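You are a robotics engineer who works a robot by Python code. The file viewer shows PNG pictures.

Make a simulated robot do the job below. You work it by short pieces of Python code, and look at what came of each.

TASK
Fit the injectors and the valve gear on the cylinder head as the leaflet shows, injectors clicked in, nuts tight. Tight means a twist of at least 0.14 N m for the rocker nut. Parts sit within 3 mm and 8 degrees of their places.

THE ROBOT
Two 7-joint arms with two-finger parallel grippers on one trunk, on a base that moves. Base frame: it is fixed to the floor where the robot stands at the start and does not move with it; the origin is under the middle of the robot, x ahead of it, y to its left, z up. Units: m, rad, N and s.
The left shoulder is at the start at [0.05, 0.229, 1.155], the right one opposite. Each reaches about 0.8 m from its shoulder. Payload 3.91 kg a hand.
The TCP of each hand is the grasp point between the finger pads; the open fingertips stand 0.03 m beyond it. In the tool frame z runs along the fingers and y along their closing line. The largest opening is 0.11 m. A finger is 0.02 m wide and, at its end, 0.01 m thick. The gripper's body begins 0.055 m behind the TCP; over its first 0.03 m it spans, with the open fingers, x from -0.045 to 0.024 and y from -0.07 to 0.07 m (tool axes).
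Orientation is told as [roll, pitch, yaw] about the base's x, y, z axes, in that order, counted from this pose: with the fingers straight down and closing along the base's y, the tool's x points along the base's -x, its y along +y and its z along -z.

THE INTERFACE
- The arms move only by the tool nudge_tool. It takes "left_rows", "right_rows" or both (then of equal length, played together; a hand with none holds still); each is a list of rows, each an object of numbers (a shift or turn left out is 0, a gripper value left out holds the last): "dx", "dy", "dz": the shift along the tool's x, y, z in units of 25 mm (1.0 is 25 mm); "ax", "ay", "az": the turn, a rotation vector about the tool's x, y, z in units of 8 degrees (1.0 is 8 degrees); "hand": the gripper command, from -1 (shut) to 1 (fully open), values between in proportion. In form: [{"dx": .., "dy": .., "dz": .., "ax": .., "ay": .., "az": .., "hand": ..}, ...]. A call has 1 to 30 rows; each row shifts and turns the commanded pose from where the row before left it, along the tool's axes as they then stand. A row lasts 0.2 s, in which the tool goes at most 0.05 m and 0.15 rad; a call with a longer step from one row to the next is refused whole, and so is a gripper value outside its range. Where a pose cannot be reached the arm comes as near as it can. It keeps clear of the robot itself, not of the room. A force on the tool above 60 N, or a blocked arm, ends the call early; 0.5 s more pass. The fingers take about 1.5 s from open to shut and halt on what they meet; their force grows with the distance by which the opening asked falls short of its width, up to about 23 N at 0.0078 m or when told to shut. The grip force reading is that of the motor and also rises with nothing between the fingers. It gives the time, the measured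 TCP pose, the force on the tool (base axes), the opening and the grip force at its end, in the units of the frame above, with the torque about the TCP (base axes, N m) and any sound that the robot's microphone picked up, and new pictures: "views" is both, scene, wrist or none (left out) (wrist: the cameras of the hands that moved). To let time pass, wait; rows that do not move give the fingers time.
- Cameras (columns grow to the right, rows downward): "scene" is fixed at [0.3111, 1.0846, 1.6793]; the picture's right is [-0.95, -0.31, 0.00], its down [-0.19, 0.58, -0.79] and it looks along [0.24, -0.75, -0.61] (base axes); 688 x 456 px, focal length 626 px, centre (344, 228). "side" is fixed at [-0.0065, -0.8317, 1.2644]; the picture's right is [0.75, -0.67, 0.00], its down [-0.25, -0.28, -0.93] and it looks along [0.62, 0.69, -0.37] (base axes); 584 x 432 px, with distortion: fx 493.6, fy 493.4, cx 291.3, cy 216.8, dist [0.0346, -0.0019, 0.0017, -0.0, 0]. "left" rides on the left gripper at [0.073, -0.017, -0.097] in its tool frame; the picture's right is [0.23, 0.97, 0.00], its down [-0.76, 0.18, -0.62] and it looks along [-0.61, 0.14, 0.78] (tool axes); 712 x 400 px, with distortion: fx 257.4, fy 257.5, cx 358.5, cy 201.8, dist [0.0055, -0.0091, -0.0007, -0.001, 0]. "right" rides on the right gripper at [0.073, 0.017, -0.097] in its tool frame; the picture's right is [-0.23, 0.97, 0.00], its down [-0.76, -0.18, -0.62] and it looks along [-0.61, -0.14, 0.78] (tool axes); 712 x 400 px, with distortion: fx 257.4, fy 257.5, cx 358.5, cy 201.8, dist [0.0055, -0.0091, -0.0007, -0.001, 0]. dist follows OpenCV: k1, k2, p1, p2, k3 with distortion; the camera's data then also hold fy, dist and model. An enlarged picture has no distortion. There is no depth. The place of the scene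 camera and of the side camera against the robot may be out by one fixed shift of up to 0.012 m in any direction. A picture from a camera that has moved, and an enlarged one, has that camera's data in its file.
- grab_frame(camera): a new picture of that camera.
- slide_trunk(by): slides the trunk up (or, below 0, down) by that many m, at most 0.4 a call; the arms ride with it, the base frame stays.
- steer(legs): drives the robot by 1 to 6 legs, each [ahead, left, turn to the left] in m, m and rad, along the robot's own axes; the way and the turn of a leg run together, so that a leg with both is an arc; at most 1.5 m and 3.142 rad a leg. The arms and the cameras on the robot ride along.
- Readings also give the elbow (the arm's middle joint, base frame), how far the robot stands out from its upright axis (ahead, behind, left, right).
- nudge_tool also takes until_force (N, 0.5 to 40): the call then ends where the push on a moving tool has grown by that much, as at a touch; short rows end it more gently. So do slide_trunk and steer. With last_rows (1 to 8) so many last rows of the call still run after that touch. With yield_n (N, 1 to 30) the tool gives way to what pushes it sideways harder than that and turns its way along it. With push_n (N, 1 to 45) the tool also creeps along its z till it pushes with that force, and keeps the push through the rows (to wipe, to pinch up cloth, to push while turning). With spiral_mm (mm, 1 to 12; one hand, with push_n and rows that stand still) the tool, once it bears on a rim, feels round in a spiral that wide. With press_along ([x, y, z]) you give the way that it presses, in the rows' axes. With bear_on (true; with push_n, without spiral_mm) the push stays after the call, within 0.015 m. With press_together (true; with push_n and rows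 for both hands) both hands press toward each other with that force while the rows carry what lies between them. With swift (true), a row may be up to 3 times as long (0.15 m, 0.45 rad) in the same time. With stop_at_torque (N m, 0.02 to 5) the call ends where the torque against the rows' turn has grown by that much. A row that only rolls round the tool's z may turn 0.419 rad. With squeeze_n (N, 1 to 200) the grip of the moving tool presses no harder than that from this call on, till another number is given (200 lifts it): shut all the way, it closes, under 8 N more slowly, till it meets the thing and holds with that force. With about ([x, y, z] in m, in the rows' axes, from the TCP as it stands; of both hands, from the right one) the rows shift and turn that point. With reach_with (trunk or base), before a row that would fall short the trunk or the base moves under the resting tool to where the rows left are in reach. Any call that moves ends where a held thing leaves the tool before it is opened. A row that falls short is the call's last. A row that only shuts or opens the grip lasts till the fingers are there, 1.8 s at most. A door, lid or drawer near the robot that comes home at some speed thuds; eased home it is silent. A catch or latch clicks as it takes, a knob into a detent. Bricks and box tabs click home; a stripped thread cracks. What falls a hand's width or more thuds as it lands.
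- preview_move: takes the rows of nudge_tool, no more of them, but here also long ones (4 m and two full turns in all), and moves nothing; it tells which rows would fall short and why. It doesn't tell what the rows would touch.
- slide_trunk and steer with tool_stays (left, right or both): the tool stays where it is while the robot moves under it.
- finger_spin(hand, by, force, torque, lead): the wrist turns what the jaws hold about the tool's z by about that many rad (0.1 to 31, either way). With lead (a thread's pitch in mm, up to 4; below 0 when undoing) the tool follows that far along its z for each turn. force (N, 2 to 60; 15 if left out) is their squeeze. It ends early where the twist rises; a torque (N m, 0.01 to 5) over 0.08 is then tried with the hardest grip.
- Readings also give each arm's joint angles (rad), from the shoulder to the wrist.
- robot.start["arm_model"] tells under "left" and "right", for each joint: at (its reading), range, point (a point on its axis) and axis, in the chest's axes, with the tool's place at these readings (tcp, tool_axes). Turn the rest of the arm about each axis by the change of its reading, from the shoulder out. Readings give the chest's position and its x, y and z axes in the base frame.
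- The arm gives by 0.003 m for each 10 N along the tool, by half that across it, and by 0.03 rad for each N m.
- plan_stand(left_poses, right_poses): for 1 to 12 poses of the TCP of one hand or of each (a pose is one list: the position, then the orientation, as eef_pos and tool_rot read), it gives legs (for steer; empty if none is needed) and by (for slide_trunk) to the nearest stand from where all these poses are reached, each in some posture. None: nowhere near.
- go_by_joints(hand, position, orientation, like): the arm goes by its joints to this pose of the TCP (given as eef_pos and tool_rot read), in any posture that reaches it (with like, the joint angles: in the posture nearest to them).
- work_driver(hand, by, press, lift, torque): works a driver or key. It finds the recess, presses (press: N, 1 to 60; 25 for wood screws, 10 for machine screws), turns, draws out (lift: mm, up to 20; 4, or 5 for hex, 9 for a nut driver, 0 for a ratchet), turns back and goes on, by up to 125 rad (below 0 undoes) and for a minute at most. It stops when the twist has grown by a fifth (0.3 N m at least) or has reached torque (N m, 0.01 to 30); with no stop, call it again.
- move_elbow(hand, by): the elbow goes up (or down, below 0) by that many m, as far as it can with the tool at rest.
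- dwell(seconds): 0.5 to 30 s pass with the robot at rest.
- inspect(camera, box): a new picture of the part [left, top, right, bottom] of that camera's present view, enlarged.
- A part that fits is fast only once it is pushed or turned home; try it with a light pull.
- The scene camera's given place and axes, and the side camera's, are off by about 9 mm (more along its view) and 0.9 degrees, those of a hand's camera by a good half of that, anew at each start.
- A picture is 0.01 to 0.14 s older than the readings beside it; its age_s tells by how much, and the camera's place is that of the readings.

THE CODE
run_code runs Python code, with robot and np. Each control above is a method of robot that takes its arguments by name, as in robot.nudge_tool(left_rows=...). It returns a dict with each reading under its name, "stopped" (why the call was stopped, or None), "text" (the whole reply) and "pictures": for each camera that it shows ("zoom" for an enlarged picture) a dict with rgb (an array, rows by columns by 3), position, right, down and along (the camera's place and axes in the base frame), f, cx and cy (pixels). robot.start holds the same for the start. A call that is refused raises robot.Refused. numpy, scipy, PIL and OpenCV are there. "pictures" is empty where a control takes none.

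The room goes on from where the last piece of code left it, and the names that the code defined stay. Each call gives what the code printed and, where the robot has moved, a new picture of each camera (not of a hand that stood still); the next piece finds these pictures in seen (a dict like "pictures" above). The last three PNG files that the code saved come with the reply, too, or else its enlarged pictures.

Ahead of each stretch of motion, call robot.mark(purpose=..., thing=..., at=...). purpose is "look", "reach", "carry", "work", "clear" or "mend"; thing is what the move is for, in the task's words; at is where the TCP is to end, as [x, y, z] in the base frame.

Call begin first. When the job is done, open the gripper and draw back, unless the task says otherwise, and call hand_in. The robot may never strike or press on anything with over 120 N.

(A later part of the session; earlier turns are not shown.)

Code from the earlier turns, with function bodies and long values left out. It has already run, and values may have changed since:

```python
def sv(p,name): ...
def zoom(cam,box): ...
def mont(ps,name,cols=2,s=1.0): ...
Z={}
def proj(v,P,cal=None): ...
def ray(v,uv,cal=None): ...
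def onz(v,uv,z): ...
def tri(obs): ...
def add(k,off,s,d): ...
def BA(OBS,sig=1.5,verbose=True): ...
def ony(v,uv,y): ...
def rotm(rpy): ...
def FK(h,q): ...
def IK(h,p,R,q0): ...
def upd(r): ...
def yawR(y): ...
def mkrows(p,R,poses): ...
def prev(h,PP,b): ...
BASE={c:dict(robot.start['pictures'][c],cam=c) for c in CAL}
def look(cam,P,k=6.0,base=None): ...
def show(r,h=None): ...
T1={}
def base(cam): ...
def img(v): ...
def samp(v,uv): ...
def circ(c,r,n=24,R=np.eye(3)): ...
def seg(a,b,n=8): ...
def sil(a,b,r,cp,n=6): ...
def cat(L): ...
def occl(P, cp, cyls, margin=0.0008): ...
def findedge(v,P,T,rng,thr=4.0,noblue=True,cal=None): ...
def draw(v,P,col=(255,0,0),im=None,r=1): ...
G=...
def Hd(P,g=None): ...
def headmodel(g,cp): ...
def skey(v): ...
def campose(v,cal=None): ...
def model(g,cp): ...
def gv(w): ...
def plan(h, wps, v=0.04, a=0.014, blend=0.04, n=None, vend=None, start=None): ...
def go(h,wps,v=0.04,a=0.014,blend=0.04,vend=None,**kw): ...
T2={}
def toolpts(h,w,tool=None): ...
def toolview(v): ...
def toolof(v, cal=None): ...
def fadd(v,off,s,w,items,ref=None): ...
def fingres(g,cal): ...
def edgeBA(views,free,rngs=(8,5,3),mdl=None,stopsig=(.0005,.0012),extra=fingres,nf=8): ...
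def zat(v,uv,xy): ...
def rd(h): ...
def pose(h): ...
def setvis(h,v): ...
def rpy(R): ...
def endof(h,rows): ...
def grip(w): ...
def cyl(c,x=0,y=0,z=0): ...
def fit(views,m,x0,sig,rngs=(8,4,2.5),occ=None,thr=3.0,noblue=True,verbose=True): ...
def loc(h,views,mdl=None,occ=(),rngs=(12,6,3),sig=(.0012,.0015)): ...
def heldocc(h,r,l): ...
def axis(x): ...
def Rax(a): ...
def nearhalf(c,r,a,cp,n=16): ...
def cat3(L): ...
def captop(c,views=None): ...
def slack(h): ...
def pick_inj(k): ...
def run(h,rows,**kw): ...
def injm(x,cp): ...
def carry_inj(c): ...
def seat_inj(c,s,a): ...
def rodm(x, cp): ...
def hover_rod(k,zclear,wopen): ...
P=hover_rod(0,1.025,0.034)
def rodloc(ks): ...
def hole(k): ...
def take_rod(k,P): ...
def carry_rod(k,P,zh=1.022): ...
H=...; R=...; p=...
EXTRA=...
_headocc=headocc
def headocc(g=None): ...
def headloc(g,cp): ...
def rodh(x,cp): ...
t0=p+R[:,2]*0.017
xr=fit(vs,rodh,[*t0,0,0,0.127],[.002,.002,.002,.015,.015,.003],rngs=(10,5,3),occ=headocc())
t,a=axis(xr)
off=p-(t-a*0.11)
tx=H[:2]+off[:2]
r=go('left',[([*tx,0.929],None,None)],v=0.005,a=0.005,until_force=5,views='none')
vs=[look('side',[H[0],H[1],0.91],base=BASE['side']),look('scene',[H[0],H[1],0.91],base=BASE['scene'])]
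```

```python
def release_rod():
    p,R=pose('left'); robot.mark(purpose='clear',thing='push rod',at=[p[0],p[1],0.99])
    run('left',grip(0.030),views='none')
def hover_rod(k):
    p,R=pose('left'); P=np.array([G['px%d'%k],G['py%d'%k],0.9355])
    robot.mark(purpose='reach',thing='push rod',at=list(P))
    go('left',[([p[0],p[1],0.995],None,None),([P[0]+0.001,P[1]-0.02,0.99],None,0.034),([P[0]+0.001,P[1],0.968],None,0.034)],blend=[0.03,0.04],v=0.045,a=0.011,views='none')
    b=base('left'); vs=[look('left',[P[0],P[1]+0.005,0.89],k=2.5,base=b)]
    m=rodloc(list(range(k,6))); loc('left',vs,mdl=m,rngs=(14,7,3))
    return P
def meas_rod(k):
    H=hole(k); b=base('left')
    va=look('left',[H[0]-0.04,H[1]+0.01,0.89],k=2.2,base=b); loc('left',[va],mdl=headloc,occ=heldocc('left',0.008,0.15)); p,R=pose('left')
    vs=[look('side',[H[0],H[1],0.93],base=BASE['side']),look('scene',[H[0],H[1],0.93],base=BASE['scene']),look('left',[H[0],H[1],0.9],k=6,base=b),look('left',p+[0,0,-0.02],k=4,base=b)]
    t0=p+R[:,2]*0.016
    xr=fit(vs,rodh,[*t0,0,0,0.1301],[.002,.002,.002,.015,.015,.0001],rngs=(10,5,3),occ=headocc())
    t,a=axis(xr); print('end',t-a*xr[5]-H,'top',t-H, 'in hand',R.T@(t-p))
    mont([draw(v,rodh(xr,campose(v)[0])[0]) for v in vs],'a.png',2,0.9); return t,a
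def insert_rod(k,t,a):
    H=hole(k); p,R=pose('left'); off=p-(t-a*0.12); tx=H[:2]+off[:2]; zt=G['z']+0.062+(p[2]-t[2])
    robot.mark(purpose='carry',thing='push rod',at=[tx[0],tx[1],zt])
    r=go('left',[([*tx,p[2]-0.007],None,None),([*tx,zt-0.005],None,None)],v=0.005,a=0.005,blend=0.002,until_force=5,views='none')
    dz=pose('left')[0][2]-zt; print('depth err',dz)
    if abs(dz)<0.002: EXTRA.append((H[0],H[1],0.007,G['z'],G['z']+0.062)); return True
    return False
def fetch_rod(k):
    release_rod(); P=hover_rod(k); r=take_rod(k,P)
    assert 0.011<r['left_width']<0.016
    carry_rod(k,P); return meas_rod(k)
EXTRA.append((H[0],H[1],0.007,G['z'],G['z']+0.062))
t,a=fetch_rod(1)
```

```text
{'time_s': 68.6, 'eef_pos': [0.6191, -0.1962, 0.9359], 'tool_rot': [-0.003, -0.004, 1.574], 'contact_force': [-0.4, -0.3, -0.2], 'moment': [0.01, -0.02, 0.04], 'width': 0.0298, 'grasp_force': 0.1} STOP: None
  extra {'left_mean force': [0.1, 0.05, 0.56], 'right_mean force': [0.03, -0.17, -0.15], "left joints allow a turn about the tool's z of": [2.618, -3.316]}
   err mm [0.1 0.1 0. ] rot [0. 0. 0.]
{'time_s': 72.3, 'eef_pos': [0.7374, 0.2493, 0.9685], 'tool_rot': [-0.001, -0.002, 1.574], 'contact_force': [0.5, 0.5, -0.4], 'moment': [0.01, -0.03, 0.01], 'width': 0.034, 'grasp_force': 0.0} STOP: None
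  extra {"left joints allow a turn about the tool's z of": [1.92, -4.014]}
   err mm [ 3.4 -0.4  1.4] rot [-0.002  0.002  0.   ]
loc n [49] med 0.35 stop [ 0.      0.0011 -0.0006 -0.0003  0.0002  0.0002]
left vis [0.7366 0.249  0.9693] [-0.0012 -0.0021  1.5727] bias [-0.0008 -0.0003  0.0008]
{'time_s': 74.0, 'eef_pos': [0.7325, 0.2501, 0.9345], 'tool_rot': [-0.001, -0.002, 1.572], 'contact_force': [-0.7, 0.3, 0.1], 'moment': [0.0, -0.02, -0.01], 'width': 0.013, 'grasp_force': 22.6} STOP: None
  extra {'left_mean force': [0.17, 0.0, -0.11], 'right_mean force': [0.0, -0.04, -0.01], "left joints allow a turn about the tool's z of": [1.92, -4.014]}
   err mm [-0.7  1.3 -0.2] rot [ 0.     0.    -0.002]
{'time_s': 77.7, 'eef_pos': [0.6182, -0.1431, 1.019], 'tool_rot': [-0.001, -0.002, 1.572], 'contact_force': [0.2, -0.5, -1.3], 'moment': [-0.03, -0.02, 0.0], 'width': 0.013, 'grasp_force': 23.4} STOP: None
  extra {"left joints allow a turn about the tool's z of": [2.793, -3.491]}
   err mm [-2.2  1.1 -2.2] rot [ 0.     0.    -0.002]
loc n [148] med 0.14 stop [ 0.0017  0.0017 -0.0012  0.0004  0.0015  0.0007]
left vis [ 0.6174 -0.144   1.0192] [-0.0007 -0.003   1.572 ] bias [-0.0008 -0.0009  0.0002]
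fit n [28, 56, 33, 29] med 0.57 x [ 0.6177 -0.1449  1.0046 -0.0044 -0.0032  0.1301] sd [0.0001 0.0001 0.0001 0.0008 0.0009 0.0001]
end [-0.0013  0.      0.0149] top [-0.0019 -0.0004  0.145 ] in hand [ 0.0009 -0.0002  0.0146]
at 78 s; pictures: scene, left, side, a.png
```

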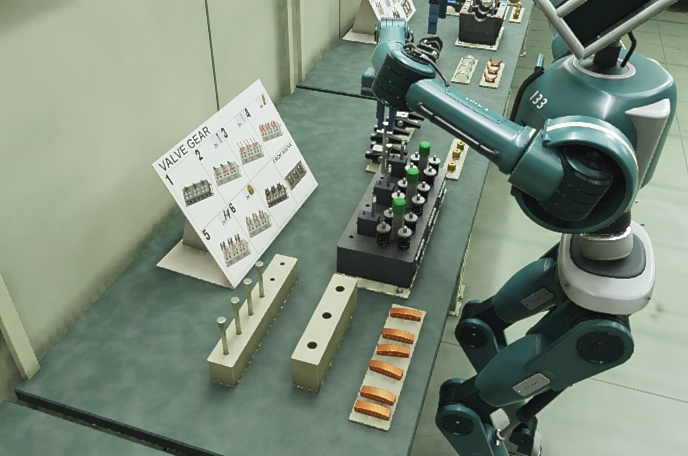

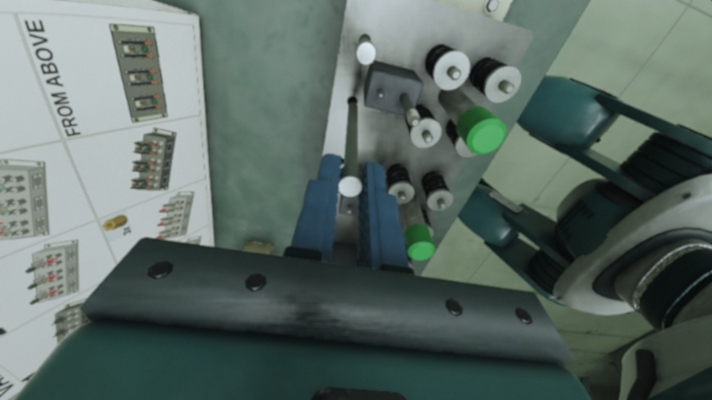

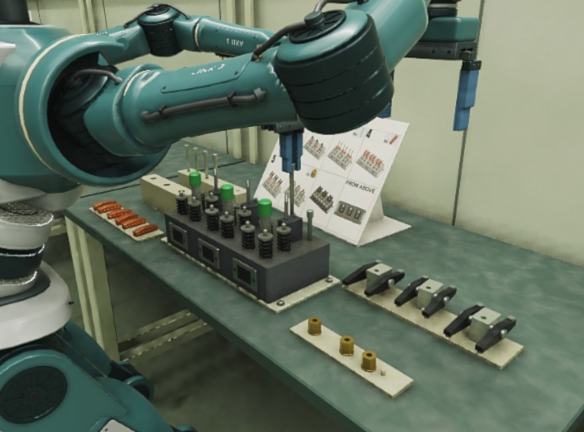

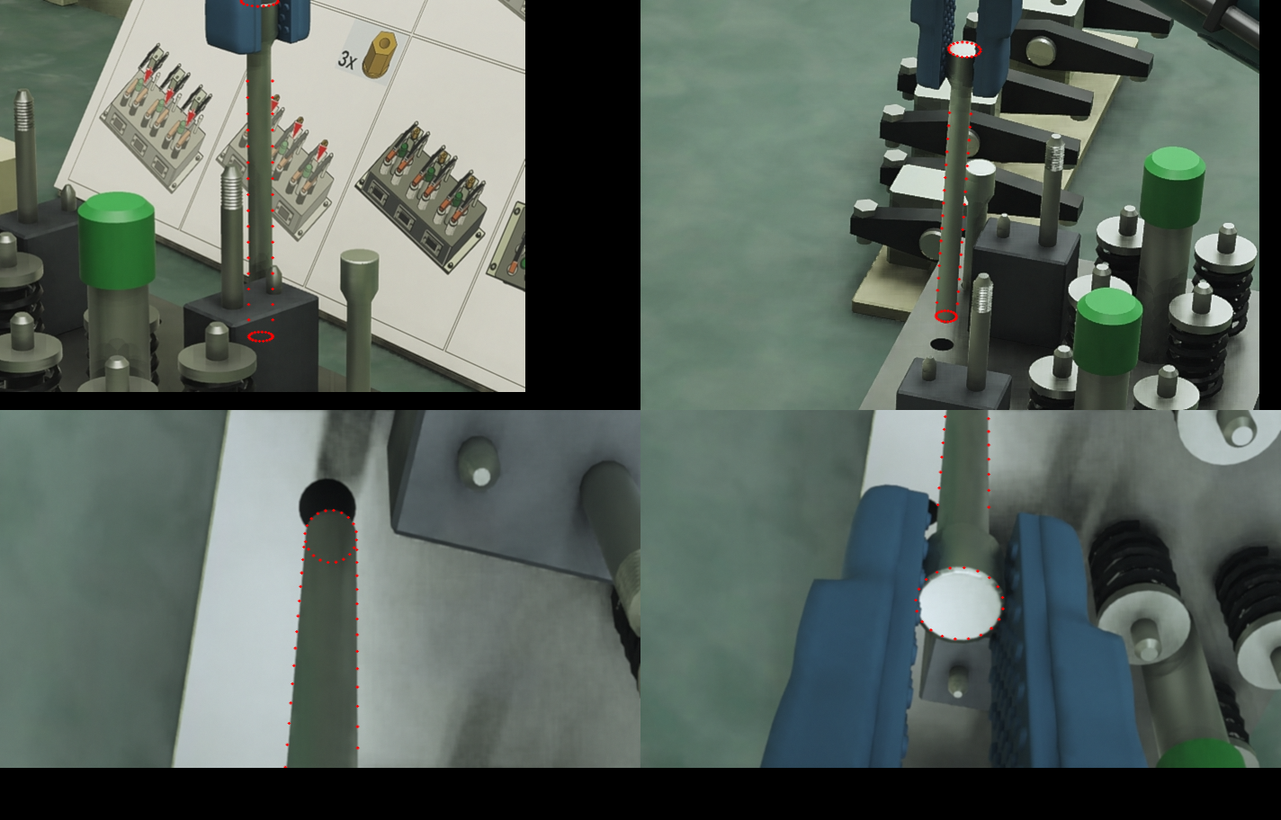

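```python
ok=insert_rod(1,t,a)
if ok: t,a=fetch_rod(2)
```

```text
{'time_s': 82.3, 'eef_pos': [0.6194, -0.1431, 0.9357], 'tool_rot': [-0.001, -0.002, 1.572], 'contact_force': [0.2, 0.8, 0.7], 'moment': [0.0, 0.05, -0.03], 'width': 0.013, 'grasp_force': 22.9} STOP: stopped in row 19 (left hand): the force on the tool changed by as much as was asked; the commanded pose now lies on the row's line, as far along as the tool got
  extra {"left joints allow a turn about the tool's z of": [2.793, -3.316], 'stopped in row 19 (left hand)': "the force on the tool changed by as much as was asked; the commanded pose now lies on the row's line, as far along as the tool got"}
   err mm [-0.1 -0.   4.7] rot [ 0.  0. -0.]
depth err -0.00026431485324063253
{'time_s': 82.8, 'eef_pos': [0.6194, -0.143, 0.9356], 'tool_rot': [0.0, -0.003, 1.572], 'contact_force': [1.3, -0.2, 1.0], 'moment': [0.01, -0.01, 0.01], 'width': 0.0299, 'grasp_force': 0.1} STOP: None
  extra {'left_mean force': [-0.13, -0.13, 0.02], 'right_mean force': [-0.21, 0.22, -0.24], "left joints allow a turn about the tool's z of": [2.793, -3.316]}
   err mm [ 0.   0.1 -0.1] rot [0.001 0.001 0.   ]
{'time_s': 86.5, 'eef_pos': [0.734, 0.2994, 0.9673], 'tool_rot': [-0.002, -0.003, 1.573], 'contact_force': [-0.5, 0.9, 0.3], 'moment': [0.0, 0.0, -0.01], 'width': 0.034, 'grasp_force': 0.1} STOP: None
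  extra {"left joints allow a turn about the tool's z of": [1.92, -4.189]}
   err mm [-0.2 -0.  -0.5] rot [ 0.001 -0.001  0.001]
loc n [51] med 0.31 stop [ 0.0006  0.0023 -0.0006 -0.0007  0.0004  0.0002]
left vis [0.7341 0.2986 0.9686] [-0.0004 -0.0019  1.5723] bias [ 0.0001 -0.0008  0.0013]
{'time_s': 88.3, 'eef_pos': [0.7337, 0.3, 0.9342], 'tool_rot': [-0.002, -0.003, 1.573], 'contact_force': [-0.8, 0.0, 0.8], 'moment': [0.04, -0.03, 0.02], 'width': 0.0129, 'grasp_force': 23.2} STOP: None
  extra {'left_mean force': [0.26, -0.16, -0.1], 'right_mean force': [-0.16, 0.01, 0.12], "left joints allow a turn about the tool's z of": [1.92, -4.189]}
   err mm [ 1.4  0.7 -0. ] rot [-0. -0. -0.]
{'time_s': 92.1, 'eef_pos': [0.6203, -0.075, 1.0195], 'tool_rot': [0.0, -0.003, 1.573], 'contact_force': [0.7, 0.1, -0.8], 'moment': [0.0, -0.02, -0.01], 'width': 0.0129, 'grasp_force': 23.3} STOP: None
  extra {"left joints allow a turn about the tool's z of": [2.793, -3.665]}
   err mm [ 0.8  0.8 -1.2] rot [-0.     0.002  0.   ]
loc n [124] med 0.13 stop [-0.0002  0.0022 -0.0003 -0.0009  0.0009 -0.0009]
left vis [ 0.6196 -0.0757  1.0201] [-0.0009 -0.0025  1.5712] bias [-0.0007 -0.0007  0.0006]
fit n [31, 47, 35, 27] med 0.46 x [ 0.6197 -0.076   1.0044  0.005  -0.0029  0.1301] sd [0.0001 0.0001 0.0001 0.0008 0.0008 0.0001]
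end [-0.0005  0.001   0.0147] top [0.0002 0.0007 0.1448] in hand [ 0.0003 -0.0002  0.0157]
at 92 s; pictures: scene, left, side, a.png
```

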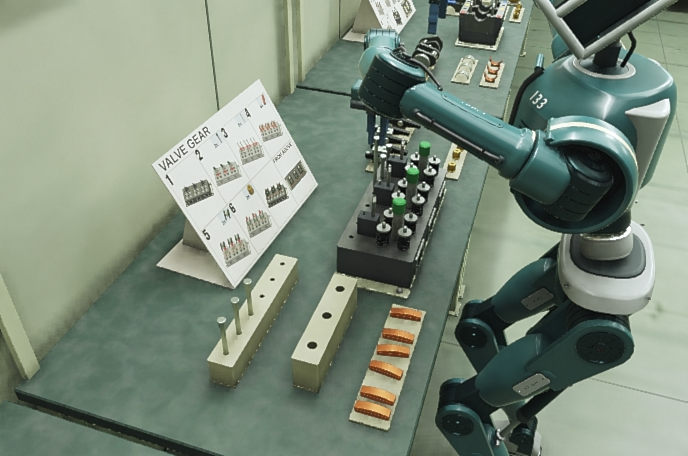

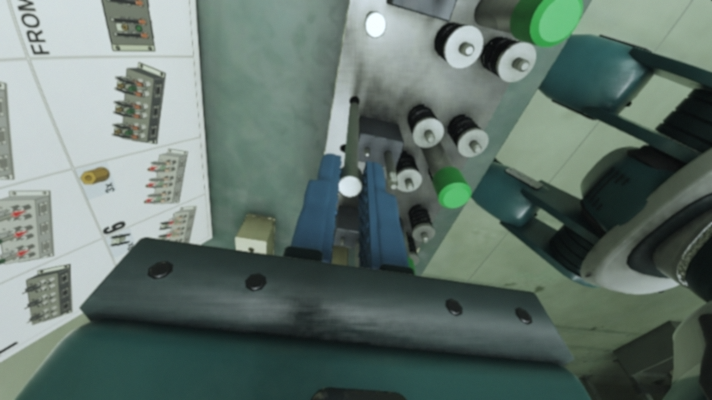

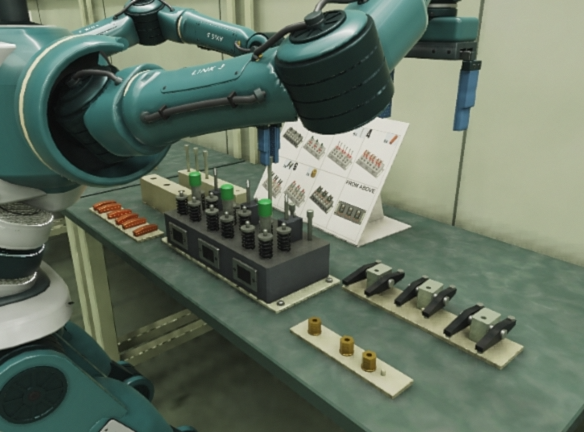

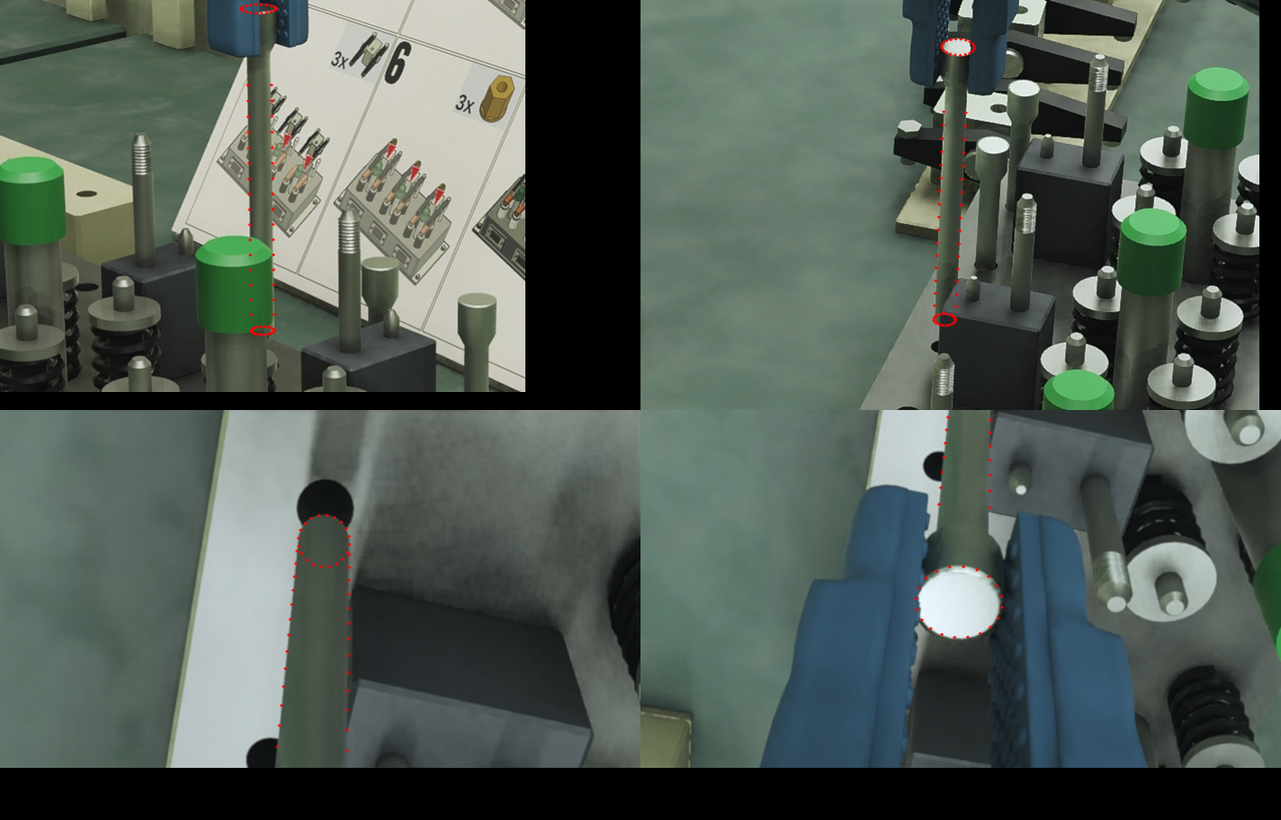

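```python
ok=insert_rod(2,t,a)
if ok: t,a=fetch_rod(3)
```

```text
{'time_s': 96.7, 'eef_pos': [0.6209, -0.0761, 0.9365], 'tool_rot': [-0.002, -0.003, 1.572], 'contact_force': [0.4, -0.3, 0.6], 'moment': [0.01, 0.04, -0.02], 'width': 0.0129, 'grasp_force': 23.1} STOP: stopped in row 19 (left hand): the force on the tool changed by as much as was asked; the commanded pose now lies on the row's line, as far along as the tool got
  extra {"left joints allow a turn about the tool's z of": [2.793, -3.491], 'stopped in row 19 (left hand)': "the force on the tool changed by as much as was asked; the commanded pose now lies on the row's line, as far along as the tool got"}
   err mm [ 0.2 -0.1  4.8] rot [ 0.    -0.002 -0.001]
depth err -0.00021545269258760325
{'time_s': 97.2, 'eef_pos': [0.6209, -0.0761, 0.9365], 'tool_rot': [-0.002, -0.003, 1.573], 'contact_force': [0.1, 0.0, -0.1], 'moment': [-0.01, 0.0, 0.01], 'width': 0.03, 'grasp_force': 0.0} STOP: None
  extra {'left_mean force': [0.02, 0.03, 0.09], 'right_mean force': [-0.1, 0.15, -0.03], "left joints allow a turn about the tool's z of": [2.793, -3.491]}
   err mm [0. 0. 0.] rot [-0.     0.     0.001]
{'time_s': 100.6, 'eef_pos': [0.7324, 0.3491, 0.9669], 'tool_rot': [-0.002, -0.001, 1.572], 'contact_force': [0.5, 0.3, 0.0], 'moment': [0.0, -0.01, -0.01], 'width': 0.034, 'grasp_force': 0.1} STOP: None
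  extra {"left joints allow a turn about the tool's z of": [1.745, -4.189]}
   err mm [-1.7 -0.1 -0.5] rot [-0.002  0.    -0.   ]
loc n [50] med 0.33 stop [ 0.0013  0.0016 -0.0007 -0.0005  0.0006  0.0003]
left vis [0.7321 0.3477 0.9679] [-0.0008 -0.0015  1.5696] bias [-0.0003 -0.0014  0.001 ]
{'time_s': 102.5, 'eef_pos': [0.7335, 0.3498, 0.9344], 'tool_rot': [-0.002, -0.003, 1.572], 'contact_force': [0.3, 0.4, -0.2], 'moment': [-0.03, 0.01, -0.02], 'width': 0.0129, 'grasp_force': 23.0} STOP: None
  extra {'left_mean force': [-0.18, -0.26, 0.02], 'right_mean force': [-0.19, -0.13, 0.08], "left joints allow a turn about the tool's z of": [1.745, -4.189]}
   err mm [ 0.8 -0.  -0.1] rot [ 0.002 -0.    -0.   ]
{'time_s': 106.3, 'eef_pos': [0.6199, -0.0225, 1.021], 'tool_rot': [-0.002, -0.003, 1.572], 'contact_force': [-0.3, -1.0, -0.4], 'moment': [-0.02, 0.0, 0.01], 'width': 0.0129, 'grasp_force': 22.9} STOP: None
  extra {"left joints allow a turn about the tool's z of": [2.793, -3.84]}
   err mm [0.1 0.8 0. ] rot [ 0.002 -0.    -0.   ]
loc n [145] med 0.12 stop [ 0.0007  0.0003  0.0007 -0.0005  0.0002  0.    ]
left vis [ 0.6199 -0.0239  1.021 ] [-0.0008 -0.0014  1.5725] bias [-0.     -0.0014 -0.    ]
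fit n [35, 55, 34, 29] med 0.45 x [ 0.6201 -0.0243  1.0052  0.0038 -0.0031  0.1301] sd [0.0001 0.0001 0.0001 0.0008 0.0009 0.0001]
end [0.0001 0.0008 0.0156] top [0.0006 0.0004 0.1457] in hand [ 0.0004 -0.0003  0.0157]
at 106 s; pictures: scene, left, side, a.png
```

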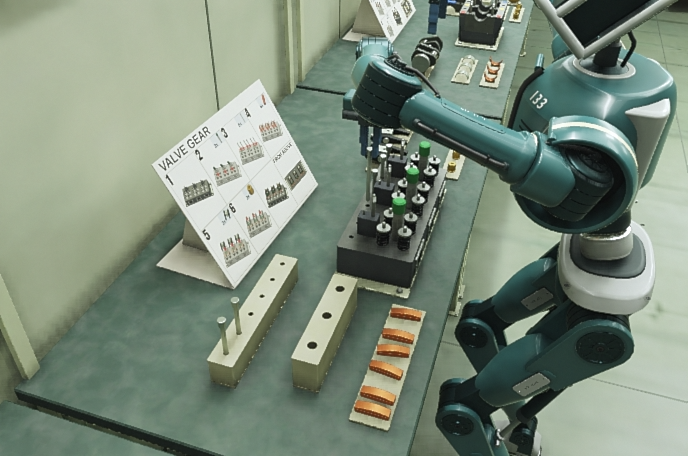

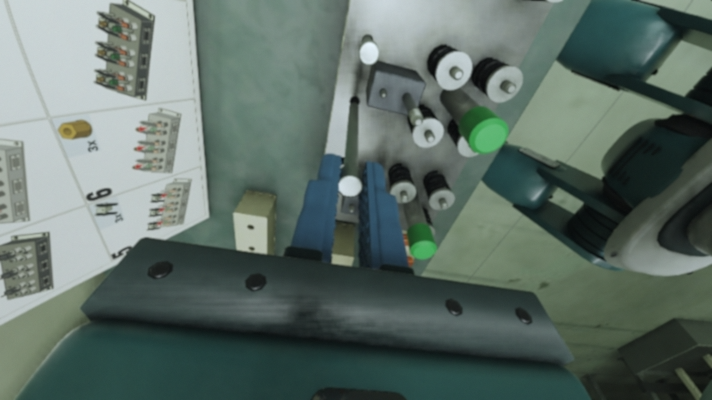

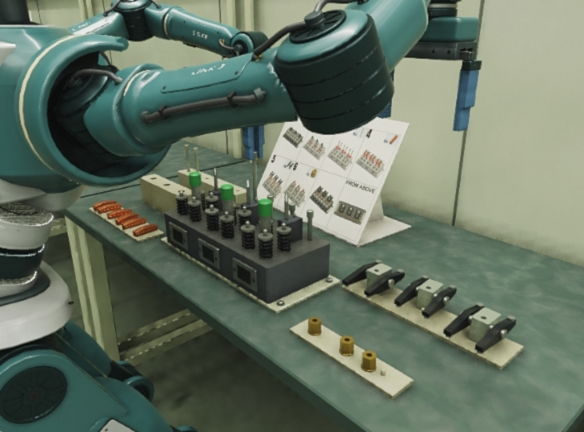

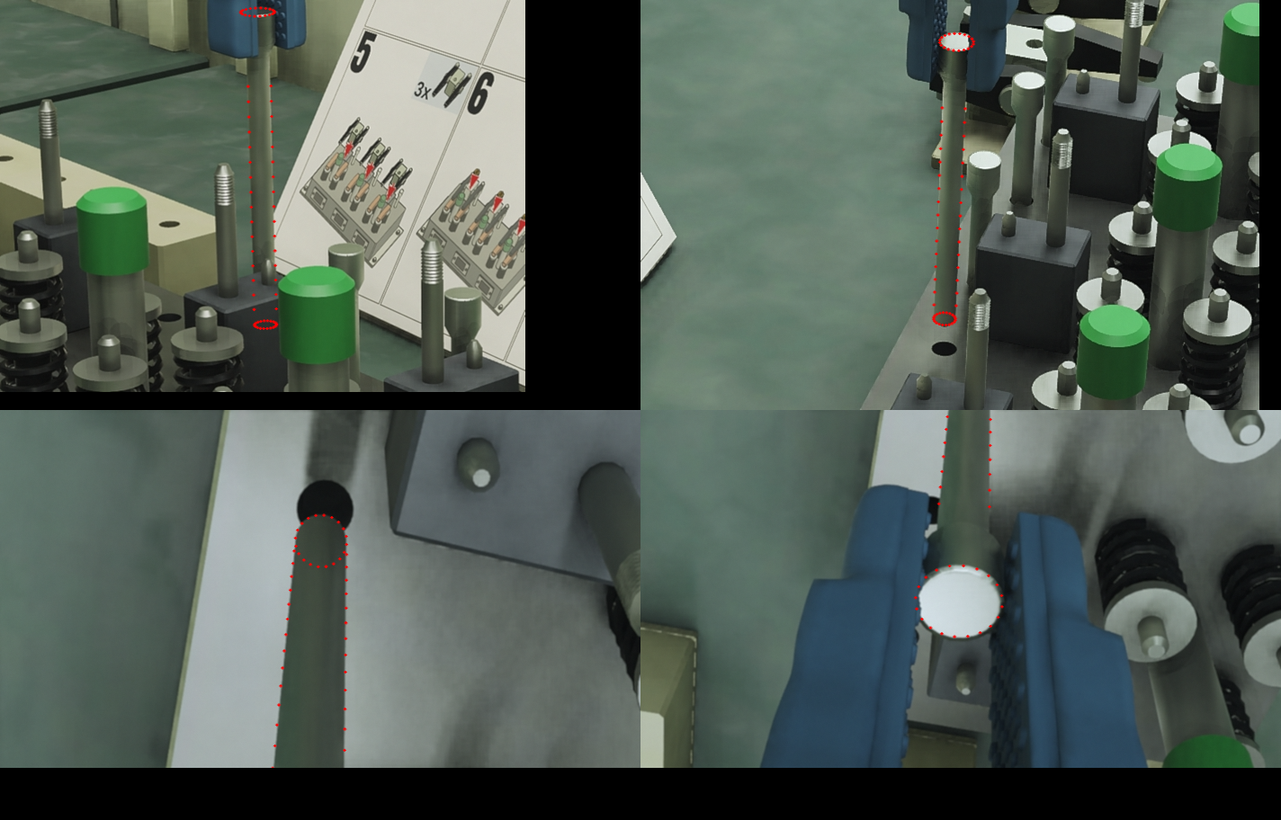

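```python
ok=insert_rod(3,t,a)
if ok: t,a=fetch_rod(4)
```

```text
{'time_s': 110.7, 'eef_pos': [0.6202, -0.024, 0.9368], 'tool_rot': [-0.002, -0.003, 1.572], 'contact_force': [-0.7, -0.4, 0.1], 'moment': [0.01, 0.04, -0.02], 'width': 0.0129, 'grasp_force': 23.1} STOP: stopped in row 19 (left hand): the force on the tool changed by as much as was asked; the commanded pose now lies on the row's line, as far along as the tool got
  extra {"left joints allow a turn about the tool's z of": [2.793, -3.665], 'stopped in row 19 (left hand)': "the force on the tool changed by as much as was asked; the commanded pose now lies on the row's line, as far along as the tool got"}
   err mm [ 0.4 -0.8  4.5] rot [ 0.  0. -0.]
depth err -0.0005267808774490623
{'time_s': 111.2, 'eef_pos': [0.6202, -0.024, 0.9367], 'tool_rot': [-0.002, -0.003, 1.572], 'contact_force': [-0.1, -0.2, 0.6], 'moment': [-0.03, 0.0, -0.03], 'width': 0.0299, 'grasp_force': 0.1} STOP: None
  extra {'left_mean force': [0.0, -0.44, 0.24], 'right_mean force': [-0.1, -0.27, -0.21], "left joints allow a turn about the tool's z of": [2.793, -3.665]}
   err mm [ 0.   0.  -0.1] rot [0. 0. 0.]
{'time_s': 114.7, 'eef_pos': [0.735, 0.4, 0.9684], 'tool_rot': [-0.002, -0.003, 1.573], 'contact_force': [-0.1, 1.2, 1.6], 'moment': [-0.03, 0.0, -0.01], 'width': 0.0339, 'grasp_force': 0.1} STOP: None
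  extra {"left joints allow a turn about the tool's z of": [1.571, -4.363]}
   err mm [1.6 0.2 0.4] rot [0.    0.    0.001]
loc n [51] med 0.33 stop [ 0.0009  0.001  -0.0007 -0.0002  0.0005  0.0007]
left vis [0.7348 0.3985 0.9691] [-0.0003 -0.001   1.5736] bias [-0.0002 -0.0015  0.0007]
{'time_s': 116.6, 'eef_pos': [0.7323, 0.3998, 0.9358], 'tool_rot': [-0.002, -0.003, 1.573], 'contact_force': [0.6, -0.5, -0.1], 'moment': [0.0, -0.04, 0.0], 'width': 0.013, 'grasp_force': 22.6} STOP: None
  extra {'left_mean force': [-0.03, -0.07, 0.11], 'right_mean force': [-0.03, 0.1, -0.26], "left joints allow a turn about the tool's z of": [1.571, -4.363]}
   err mm [-0.3 -0.1  1. ] rot [ 0. -0. -0.]
{'time_s': 120.2, 'eef_pos': [0.6189, 0.0436, 1.0196], 'tool_rot': [-0.002, -0.003, 1.573], 'contact_force': [0.2, 1.2, -0.1], 'moment': [-0.02, 0.0, 0.03], 'width': 0.013, 'grasp_force': 23.5} STOP: None
  extra {"left joints allow a turn about the tool's z of": [2.618, -3.665]}
   err mm [-0.9 -1.  -1.7] rot [ 0. -0. -0.]
loc n [126] med 0.13 stop [ 0.0007  0.0007  0.0001 -0.0001  0.0008  0.0006]
left vis [0.618  0.0432 1.0196] [-0.0016 -0.0022  1.5726] bias [-0.0009 -0.0004 -0.    ]
fit n [51, 44, 34, 24] med 0.47 x [ 0.6182  0.0424  1.0032 -0.0049 -0.0035  0.1301] sd [0.0001 0.0001 0.0001 0.0008 0.0008 0.0001]
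end [-0.0008 -0.0002  0.0136] top [-0.0014 -0.0007  0.1437] in hand [ 0.0008 -0.0002  0.0164]
at 120 s; pictures: scene, left, side, a.png
```

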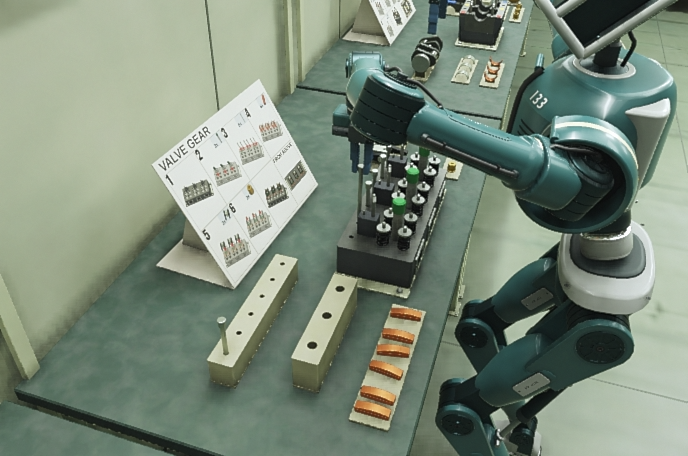

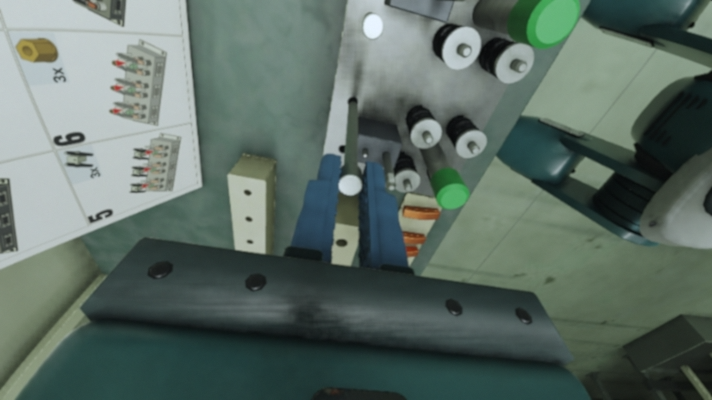

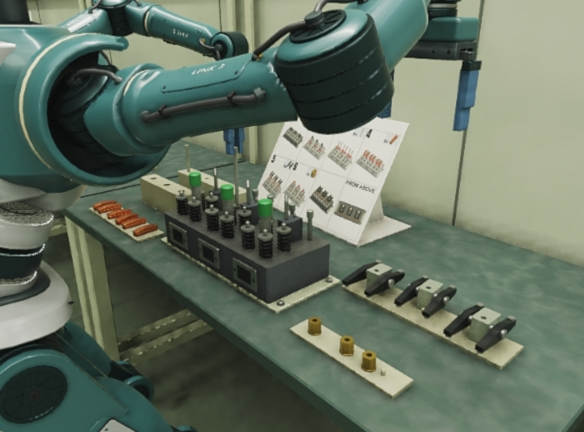

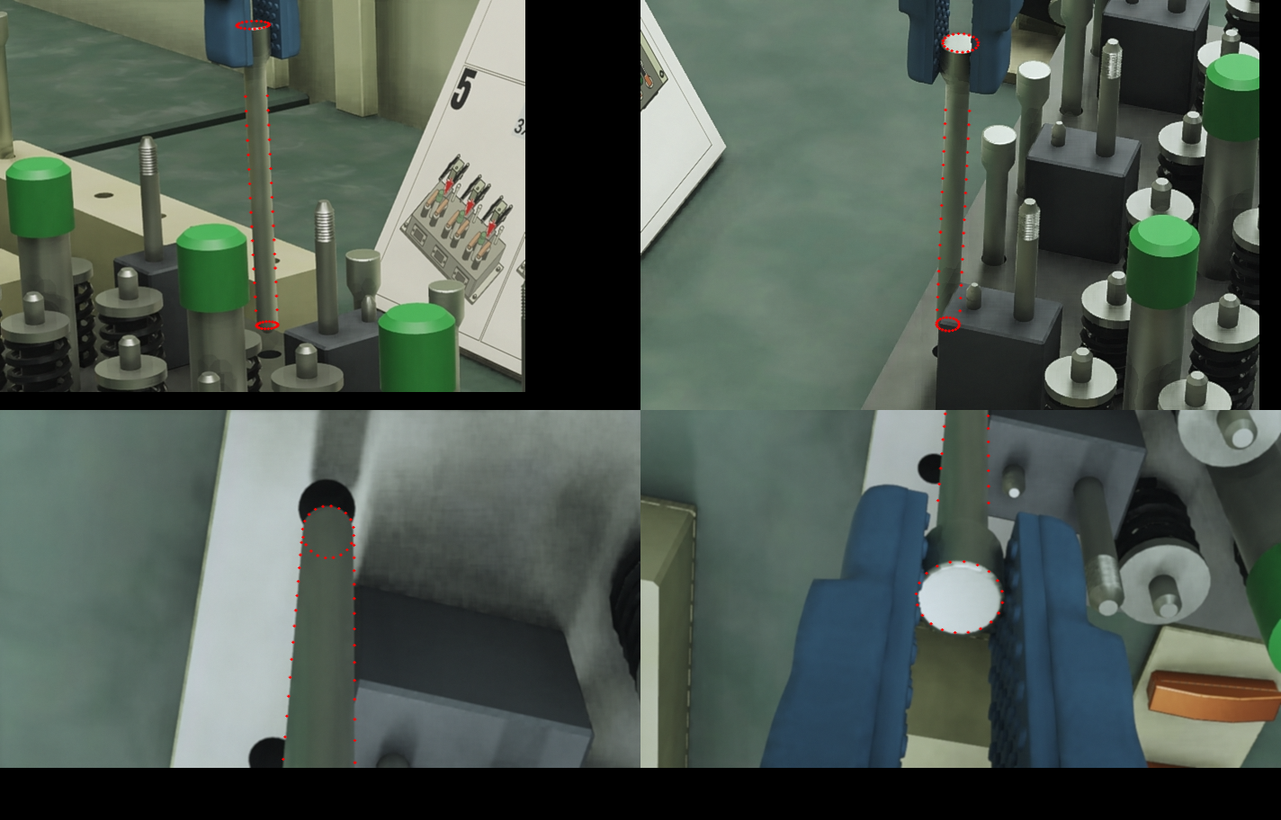

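```python
ok=insert_rod(4,t,a)
if ok: t,a=fetch_rod(5)
```

```text
{'time_s': 124.7, 'eef_pos': [0.6193, 0.0439, 0.9365], 'tool_rot': [-0.002, -0.003, 1.573], 'contact_force': [-1.3, -0.8, 0.9], 'moment': [0.03, -0.02, -0.01], 'width': 0.013, 'grasp_force': 23.2} STOP: stopped in row 19 (left hand): the force on the tool changed by as much as was asked; the commanded pose now lies on the row's line, as far along as the tool got
  extra {"left joints allow a turn about the tool's z of": [2.618, -3.491], 'stopped in row 19 (left hand)': "the force on the tool changed by as much as was asked; the commanded pose now lies on the row's line, as far along as the tool got"}
   err mm [-0.4  0.   3.6] rot [-0. -0. -0.]
depth err -0.0014408310982990669
{'time_s': 125.5, 'eef_pos': [0.6193, 0.0439, 0.9365], 'tool_rot': [-0.002, -0.003, 1.573], 'contact_force': [-0.1, -1.3, 0.2], 'moment': [-0.01, -0.01, 0.01], 'width': 0.0302, 'grasp_force': 0.1} STOP: None
  extra {'left_mean force': [-0.06, 0.21, -0.22], 'right_mean force': [0.24, 0.08, 0.07], "left joints allow a turn about the tool's z of": [2.618, -3.491]}
   err mm [0. 0. 0.] rot [0. 0. 0.]
{'time_s': 129.0, 'eef_pos': [0.7349, 0.4489, 0.969], 'tool_rot': [-0.004, -0.003, 1.57], 'contact_force': [0.9, 0.1, -0.1], 'moment': [-0.04, -0.01, -0.03], 'width': 0.034, 'grasp_force': 0.1} STOP: None
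  extra {"left joints allow a turn about the tool's z of": [1.396, -4.538]}
   err mm [0.5 0.2 1. ] rot [-0.    -0.002 -0.003]
loc n [28] med 0.29 stop [ 0.0004  0.0017 -0.0006 -0.0005  0.0003  0.0002]
left vis [0.7346 0.448  0.9701] [-0.0021 -0.0014  1.5736] bias [-0.0003 -0.0009  0.0011]
{'time_s': 130.7, 'eef_pos': [0.7327, 0.45, 0.935], 'tool_rot': [-0.002, -0.003, 1.57], 'contact_force': [1.2, 0.5, -0.6], 'moment': [0.01, 0.0, 0.02], 'width': 0.0126, 'grasp_force': 22.9} STOP: None
  extra {'left_mean force': [0.04, -0.19, 0.02], 'right_mean force': [-0.04, 0.22, 0.19], "left joints allow a turn about the tool's z of": [1.396, -4.538]}
   err mm [0.  0.9 0.6] rot [-0.     0.002  0.   ]
{'time_s': 134.3, 'eef_pos': [0.6191, 0.0958, 1.0194], 'tool_rot': [-0.002, -0.003, 1.572], 'contact_force': [0.0, 0.1, -0.3], 'moment': [-0.01, -0.01, 0.01], 'width': 0.0126, 'grasp_force': 23.7} STOP: None
  extra {"left joints allow a turn about the tool's z of": [2.618, -3.665]}
   err mm [-0.8 -0.2 -1.5] rot [-0.     0.002  0.002]
loc n [106] med 0.15 stop [-0.0006  0.0014 -0.0009  0.0002  0.0002 -0.0002]
left vis [0.6183 0.0953 1.0204] [-0.001  -0.0029  1.572 ] bias [-0.0008 -0.0005  0.001 ]
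fit n [34, 56, 34, 28] med 0.58 x [ 0.6186  0.0954  1.0046  0.0008 -0.0045  0.1301] sd [0.0001 0.0001 0.0001 0.0007 0.0008 0.0001]
end [-0.0011  0.0008  0.0149] top [-0.001   0.0002  0.145 ] in hand [ 0.     -0.0002  0.0158]
at 134 s; pictures: scene, left, side, a.png
```

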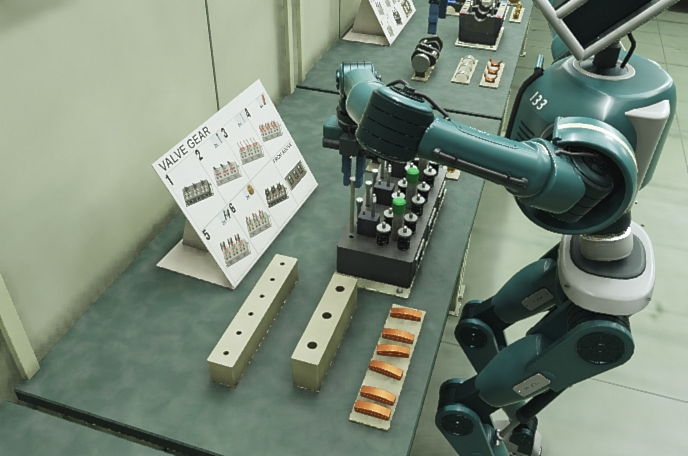

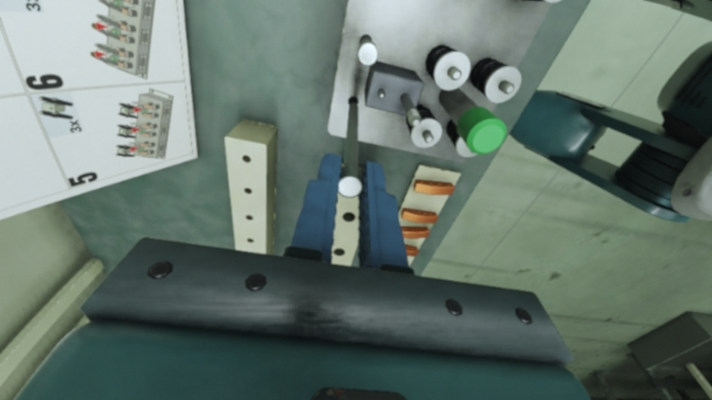

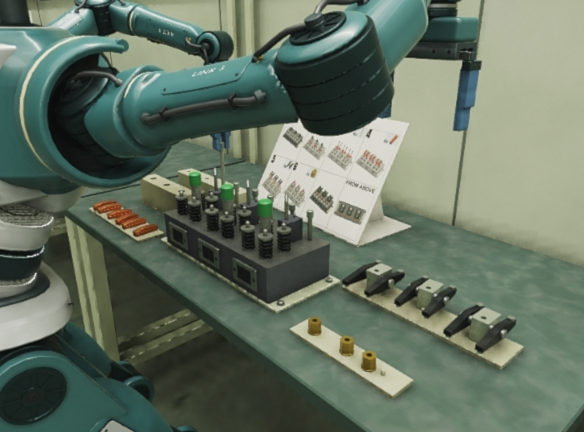

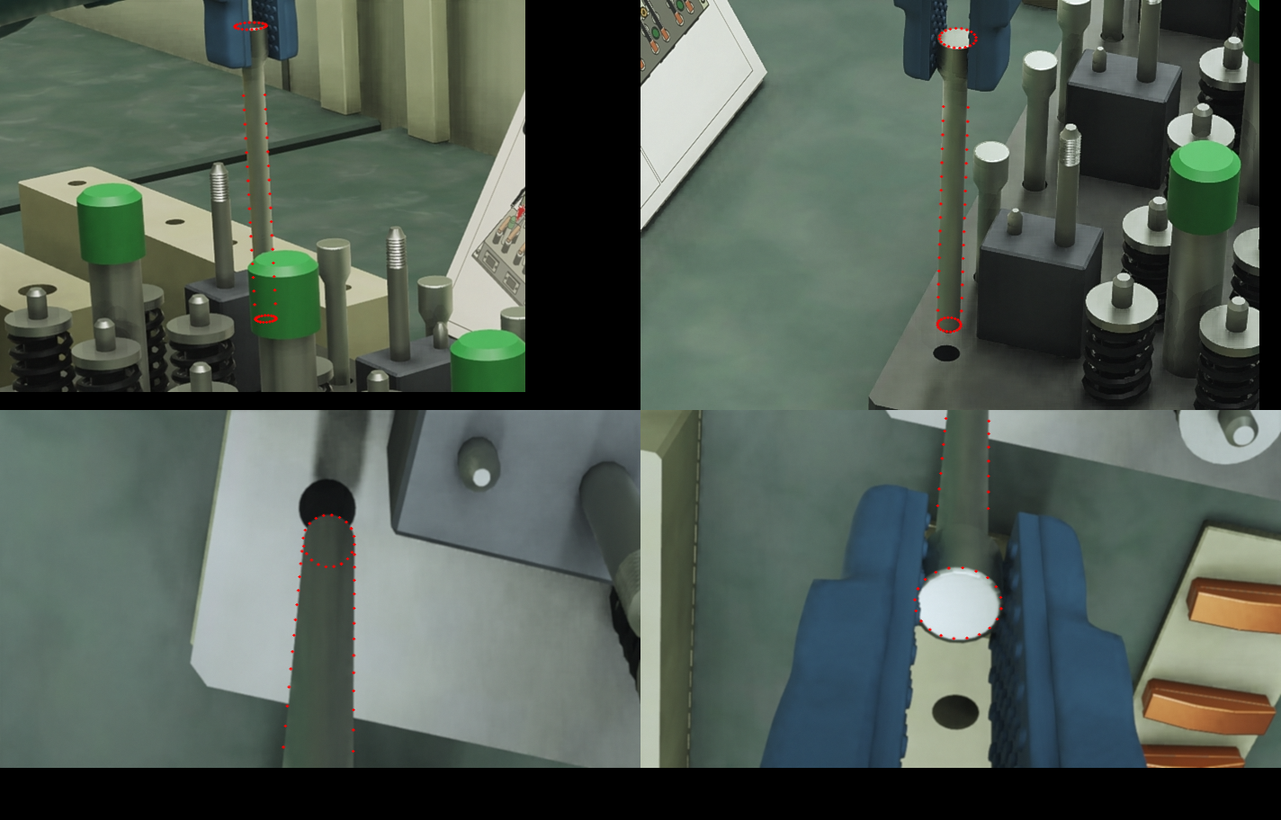

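```python
ok=insert_rod(5,t,a); print(ok)
sb=lambda u,v:(Z['s_br'],(u/1.25,(v-570)/1.25)); lb=lambda u,v:(Z['l3'],(u/1.2,(v-478)/1.2)); db=lambda u,v:(Z['d_br'],((u-860)/1.25,v/1.25))
print(tri([sb(422,631),lb(108,767),db(1448,317)]),tri([sb(413,675),lb(145,769)]),tri([sb(668,670),lb(123,623),db(1268,375)]),tri([sb(660,712),lb(163,626),db(1243,363)]))
v=look('scene',[0.467,0.23,0.8],k=12,base=BASE['scene']); v2=look('side',[0.467,0.23,0.8],k=12,base=BASE['side'])
mont([v,v2,T1['left','b0'],T2['left','b0']],'a.png',2,1.2)
```

```text
{'time_s': 139.0, 'eef_pos': [0.6203, 0.0975, 0.9366], 'tool_rot': [-0.002, -0.003, 1.57], 'contact_force': [0.2, -1.2, 0.9], 'moment': [-0.02, 0.01, -0.03], 'width': 0.0126, 'grasp_force': 23.4} STOP: stopped in row 19 (left hand): the force on the tool changed by as much as was asked; the commanded pose now lies on the row's line, as far along as the tool got
  extra {"left joints allow a turn about the tool's z of": [2.618, -3.491], 'stopped in row 19 (left hand)': "the force on the tool changed by as much as was asked; the commanded pose now lies on the row's line, as far along as the tool got"}
   err mm [0.1 2.5 5.2] rot [-0.    -0.    -0.002]
depth err 0.00020816747330287821
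True
[0.4989 0.2094 0.7992] [0.4967 0.224  0.7993] [0.4396 0.2027 0.7996] [0.4383 0.2167 0.7992]
at 139 s; pictures: scene, left, side, a.png
```

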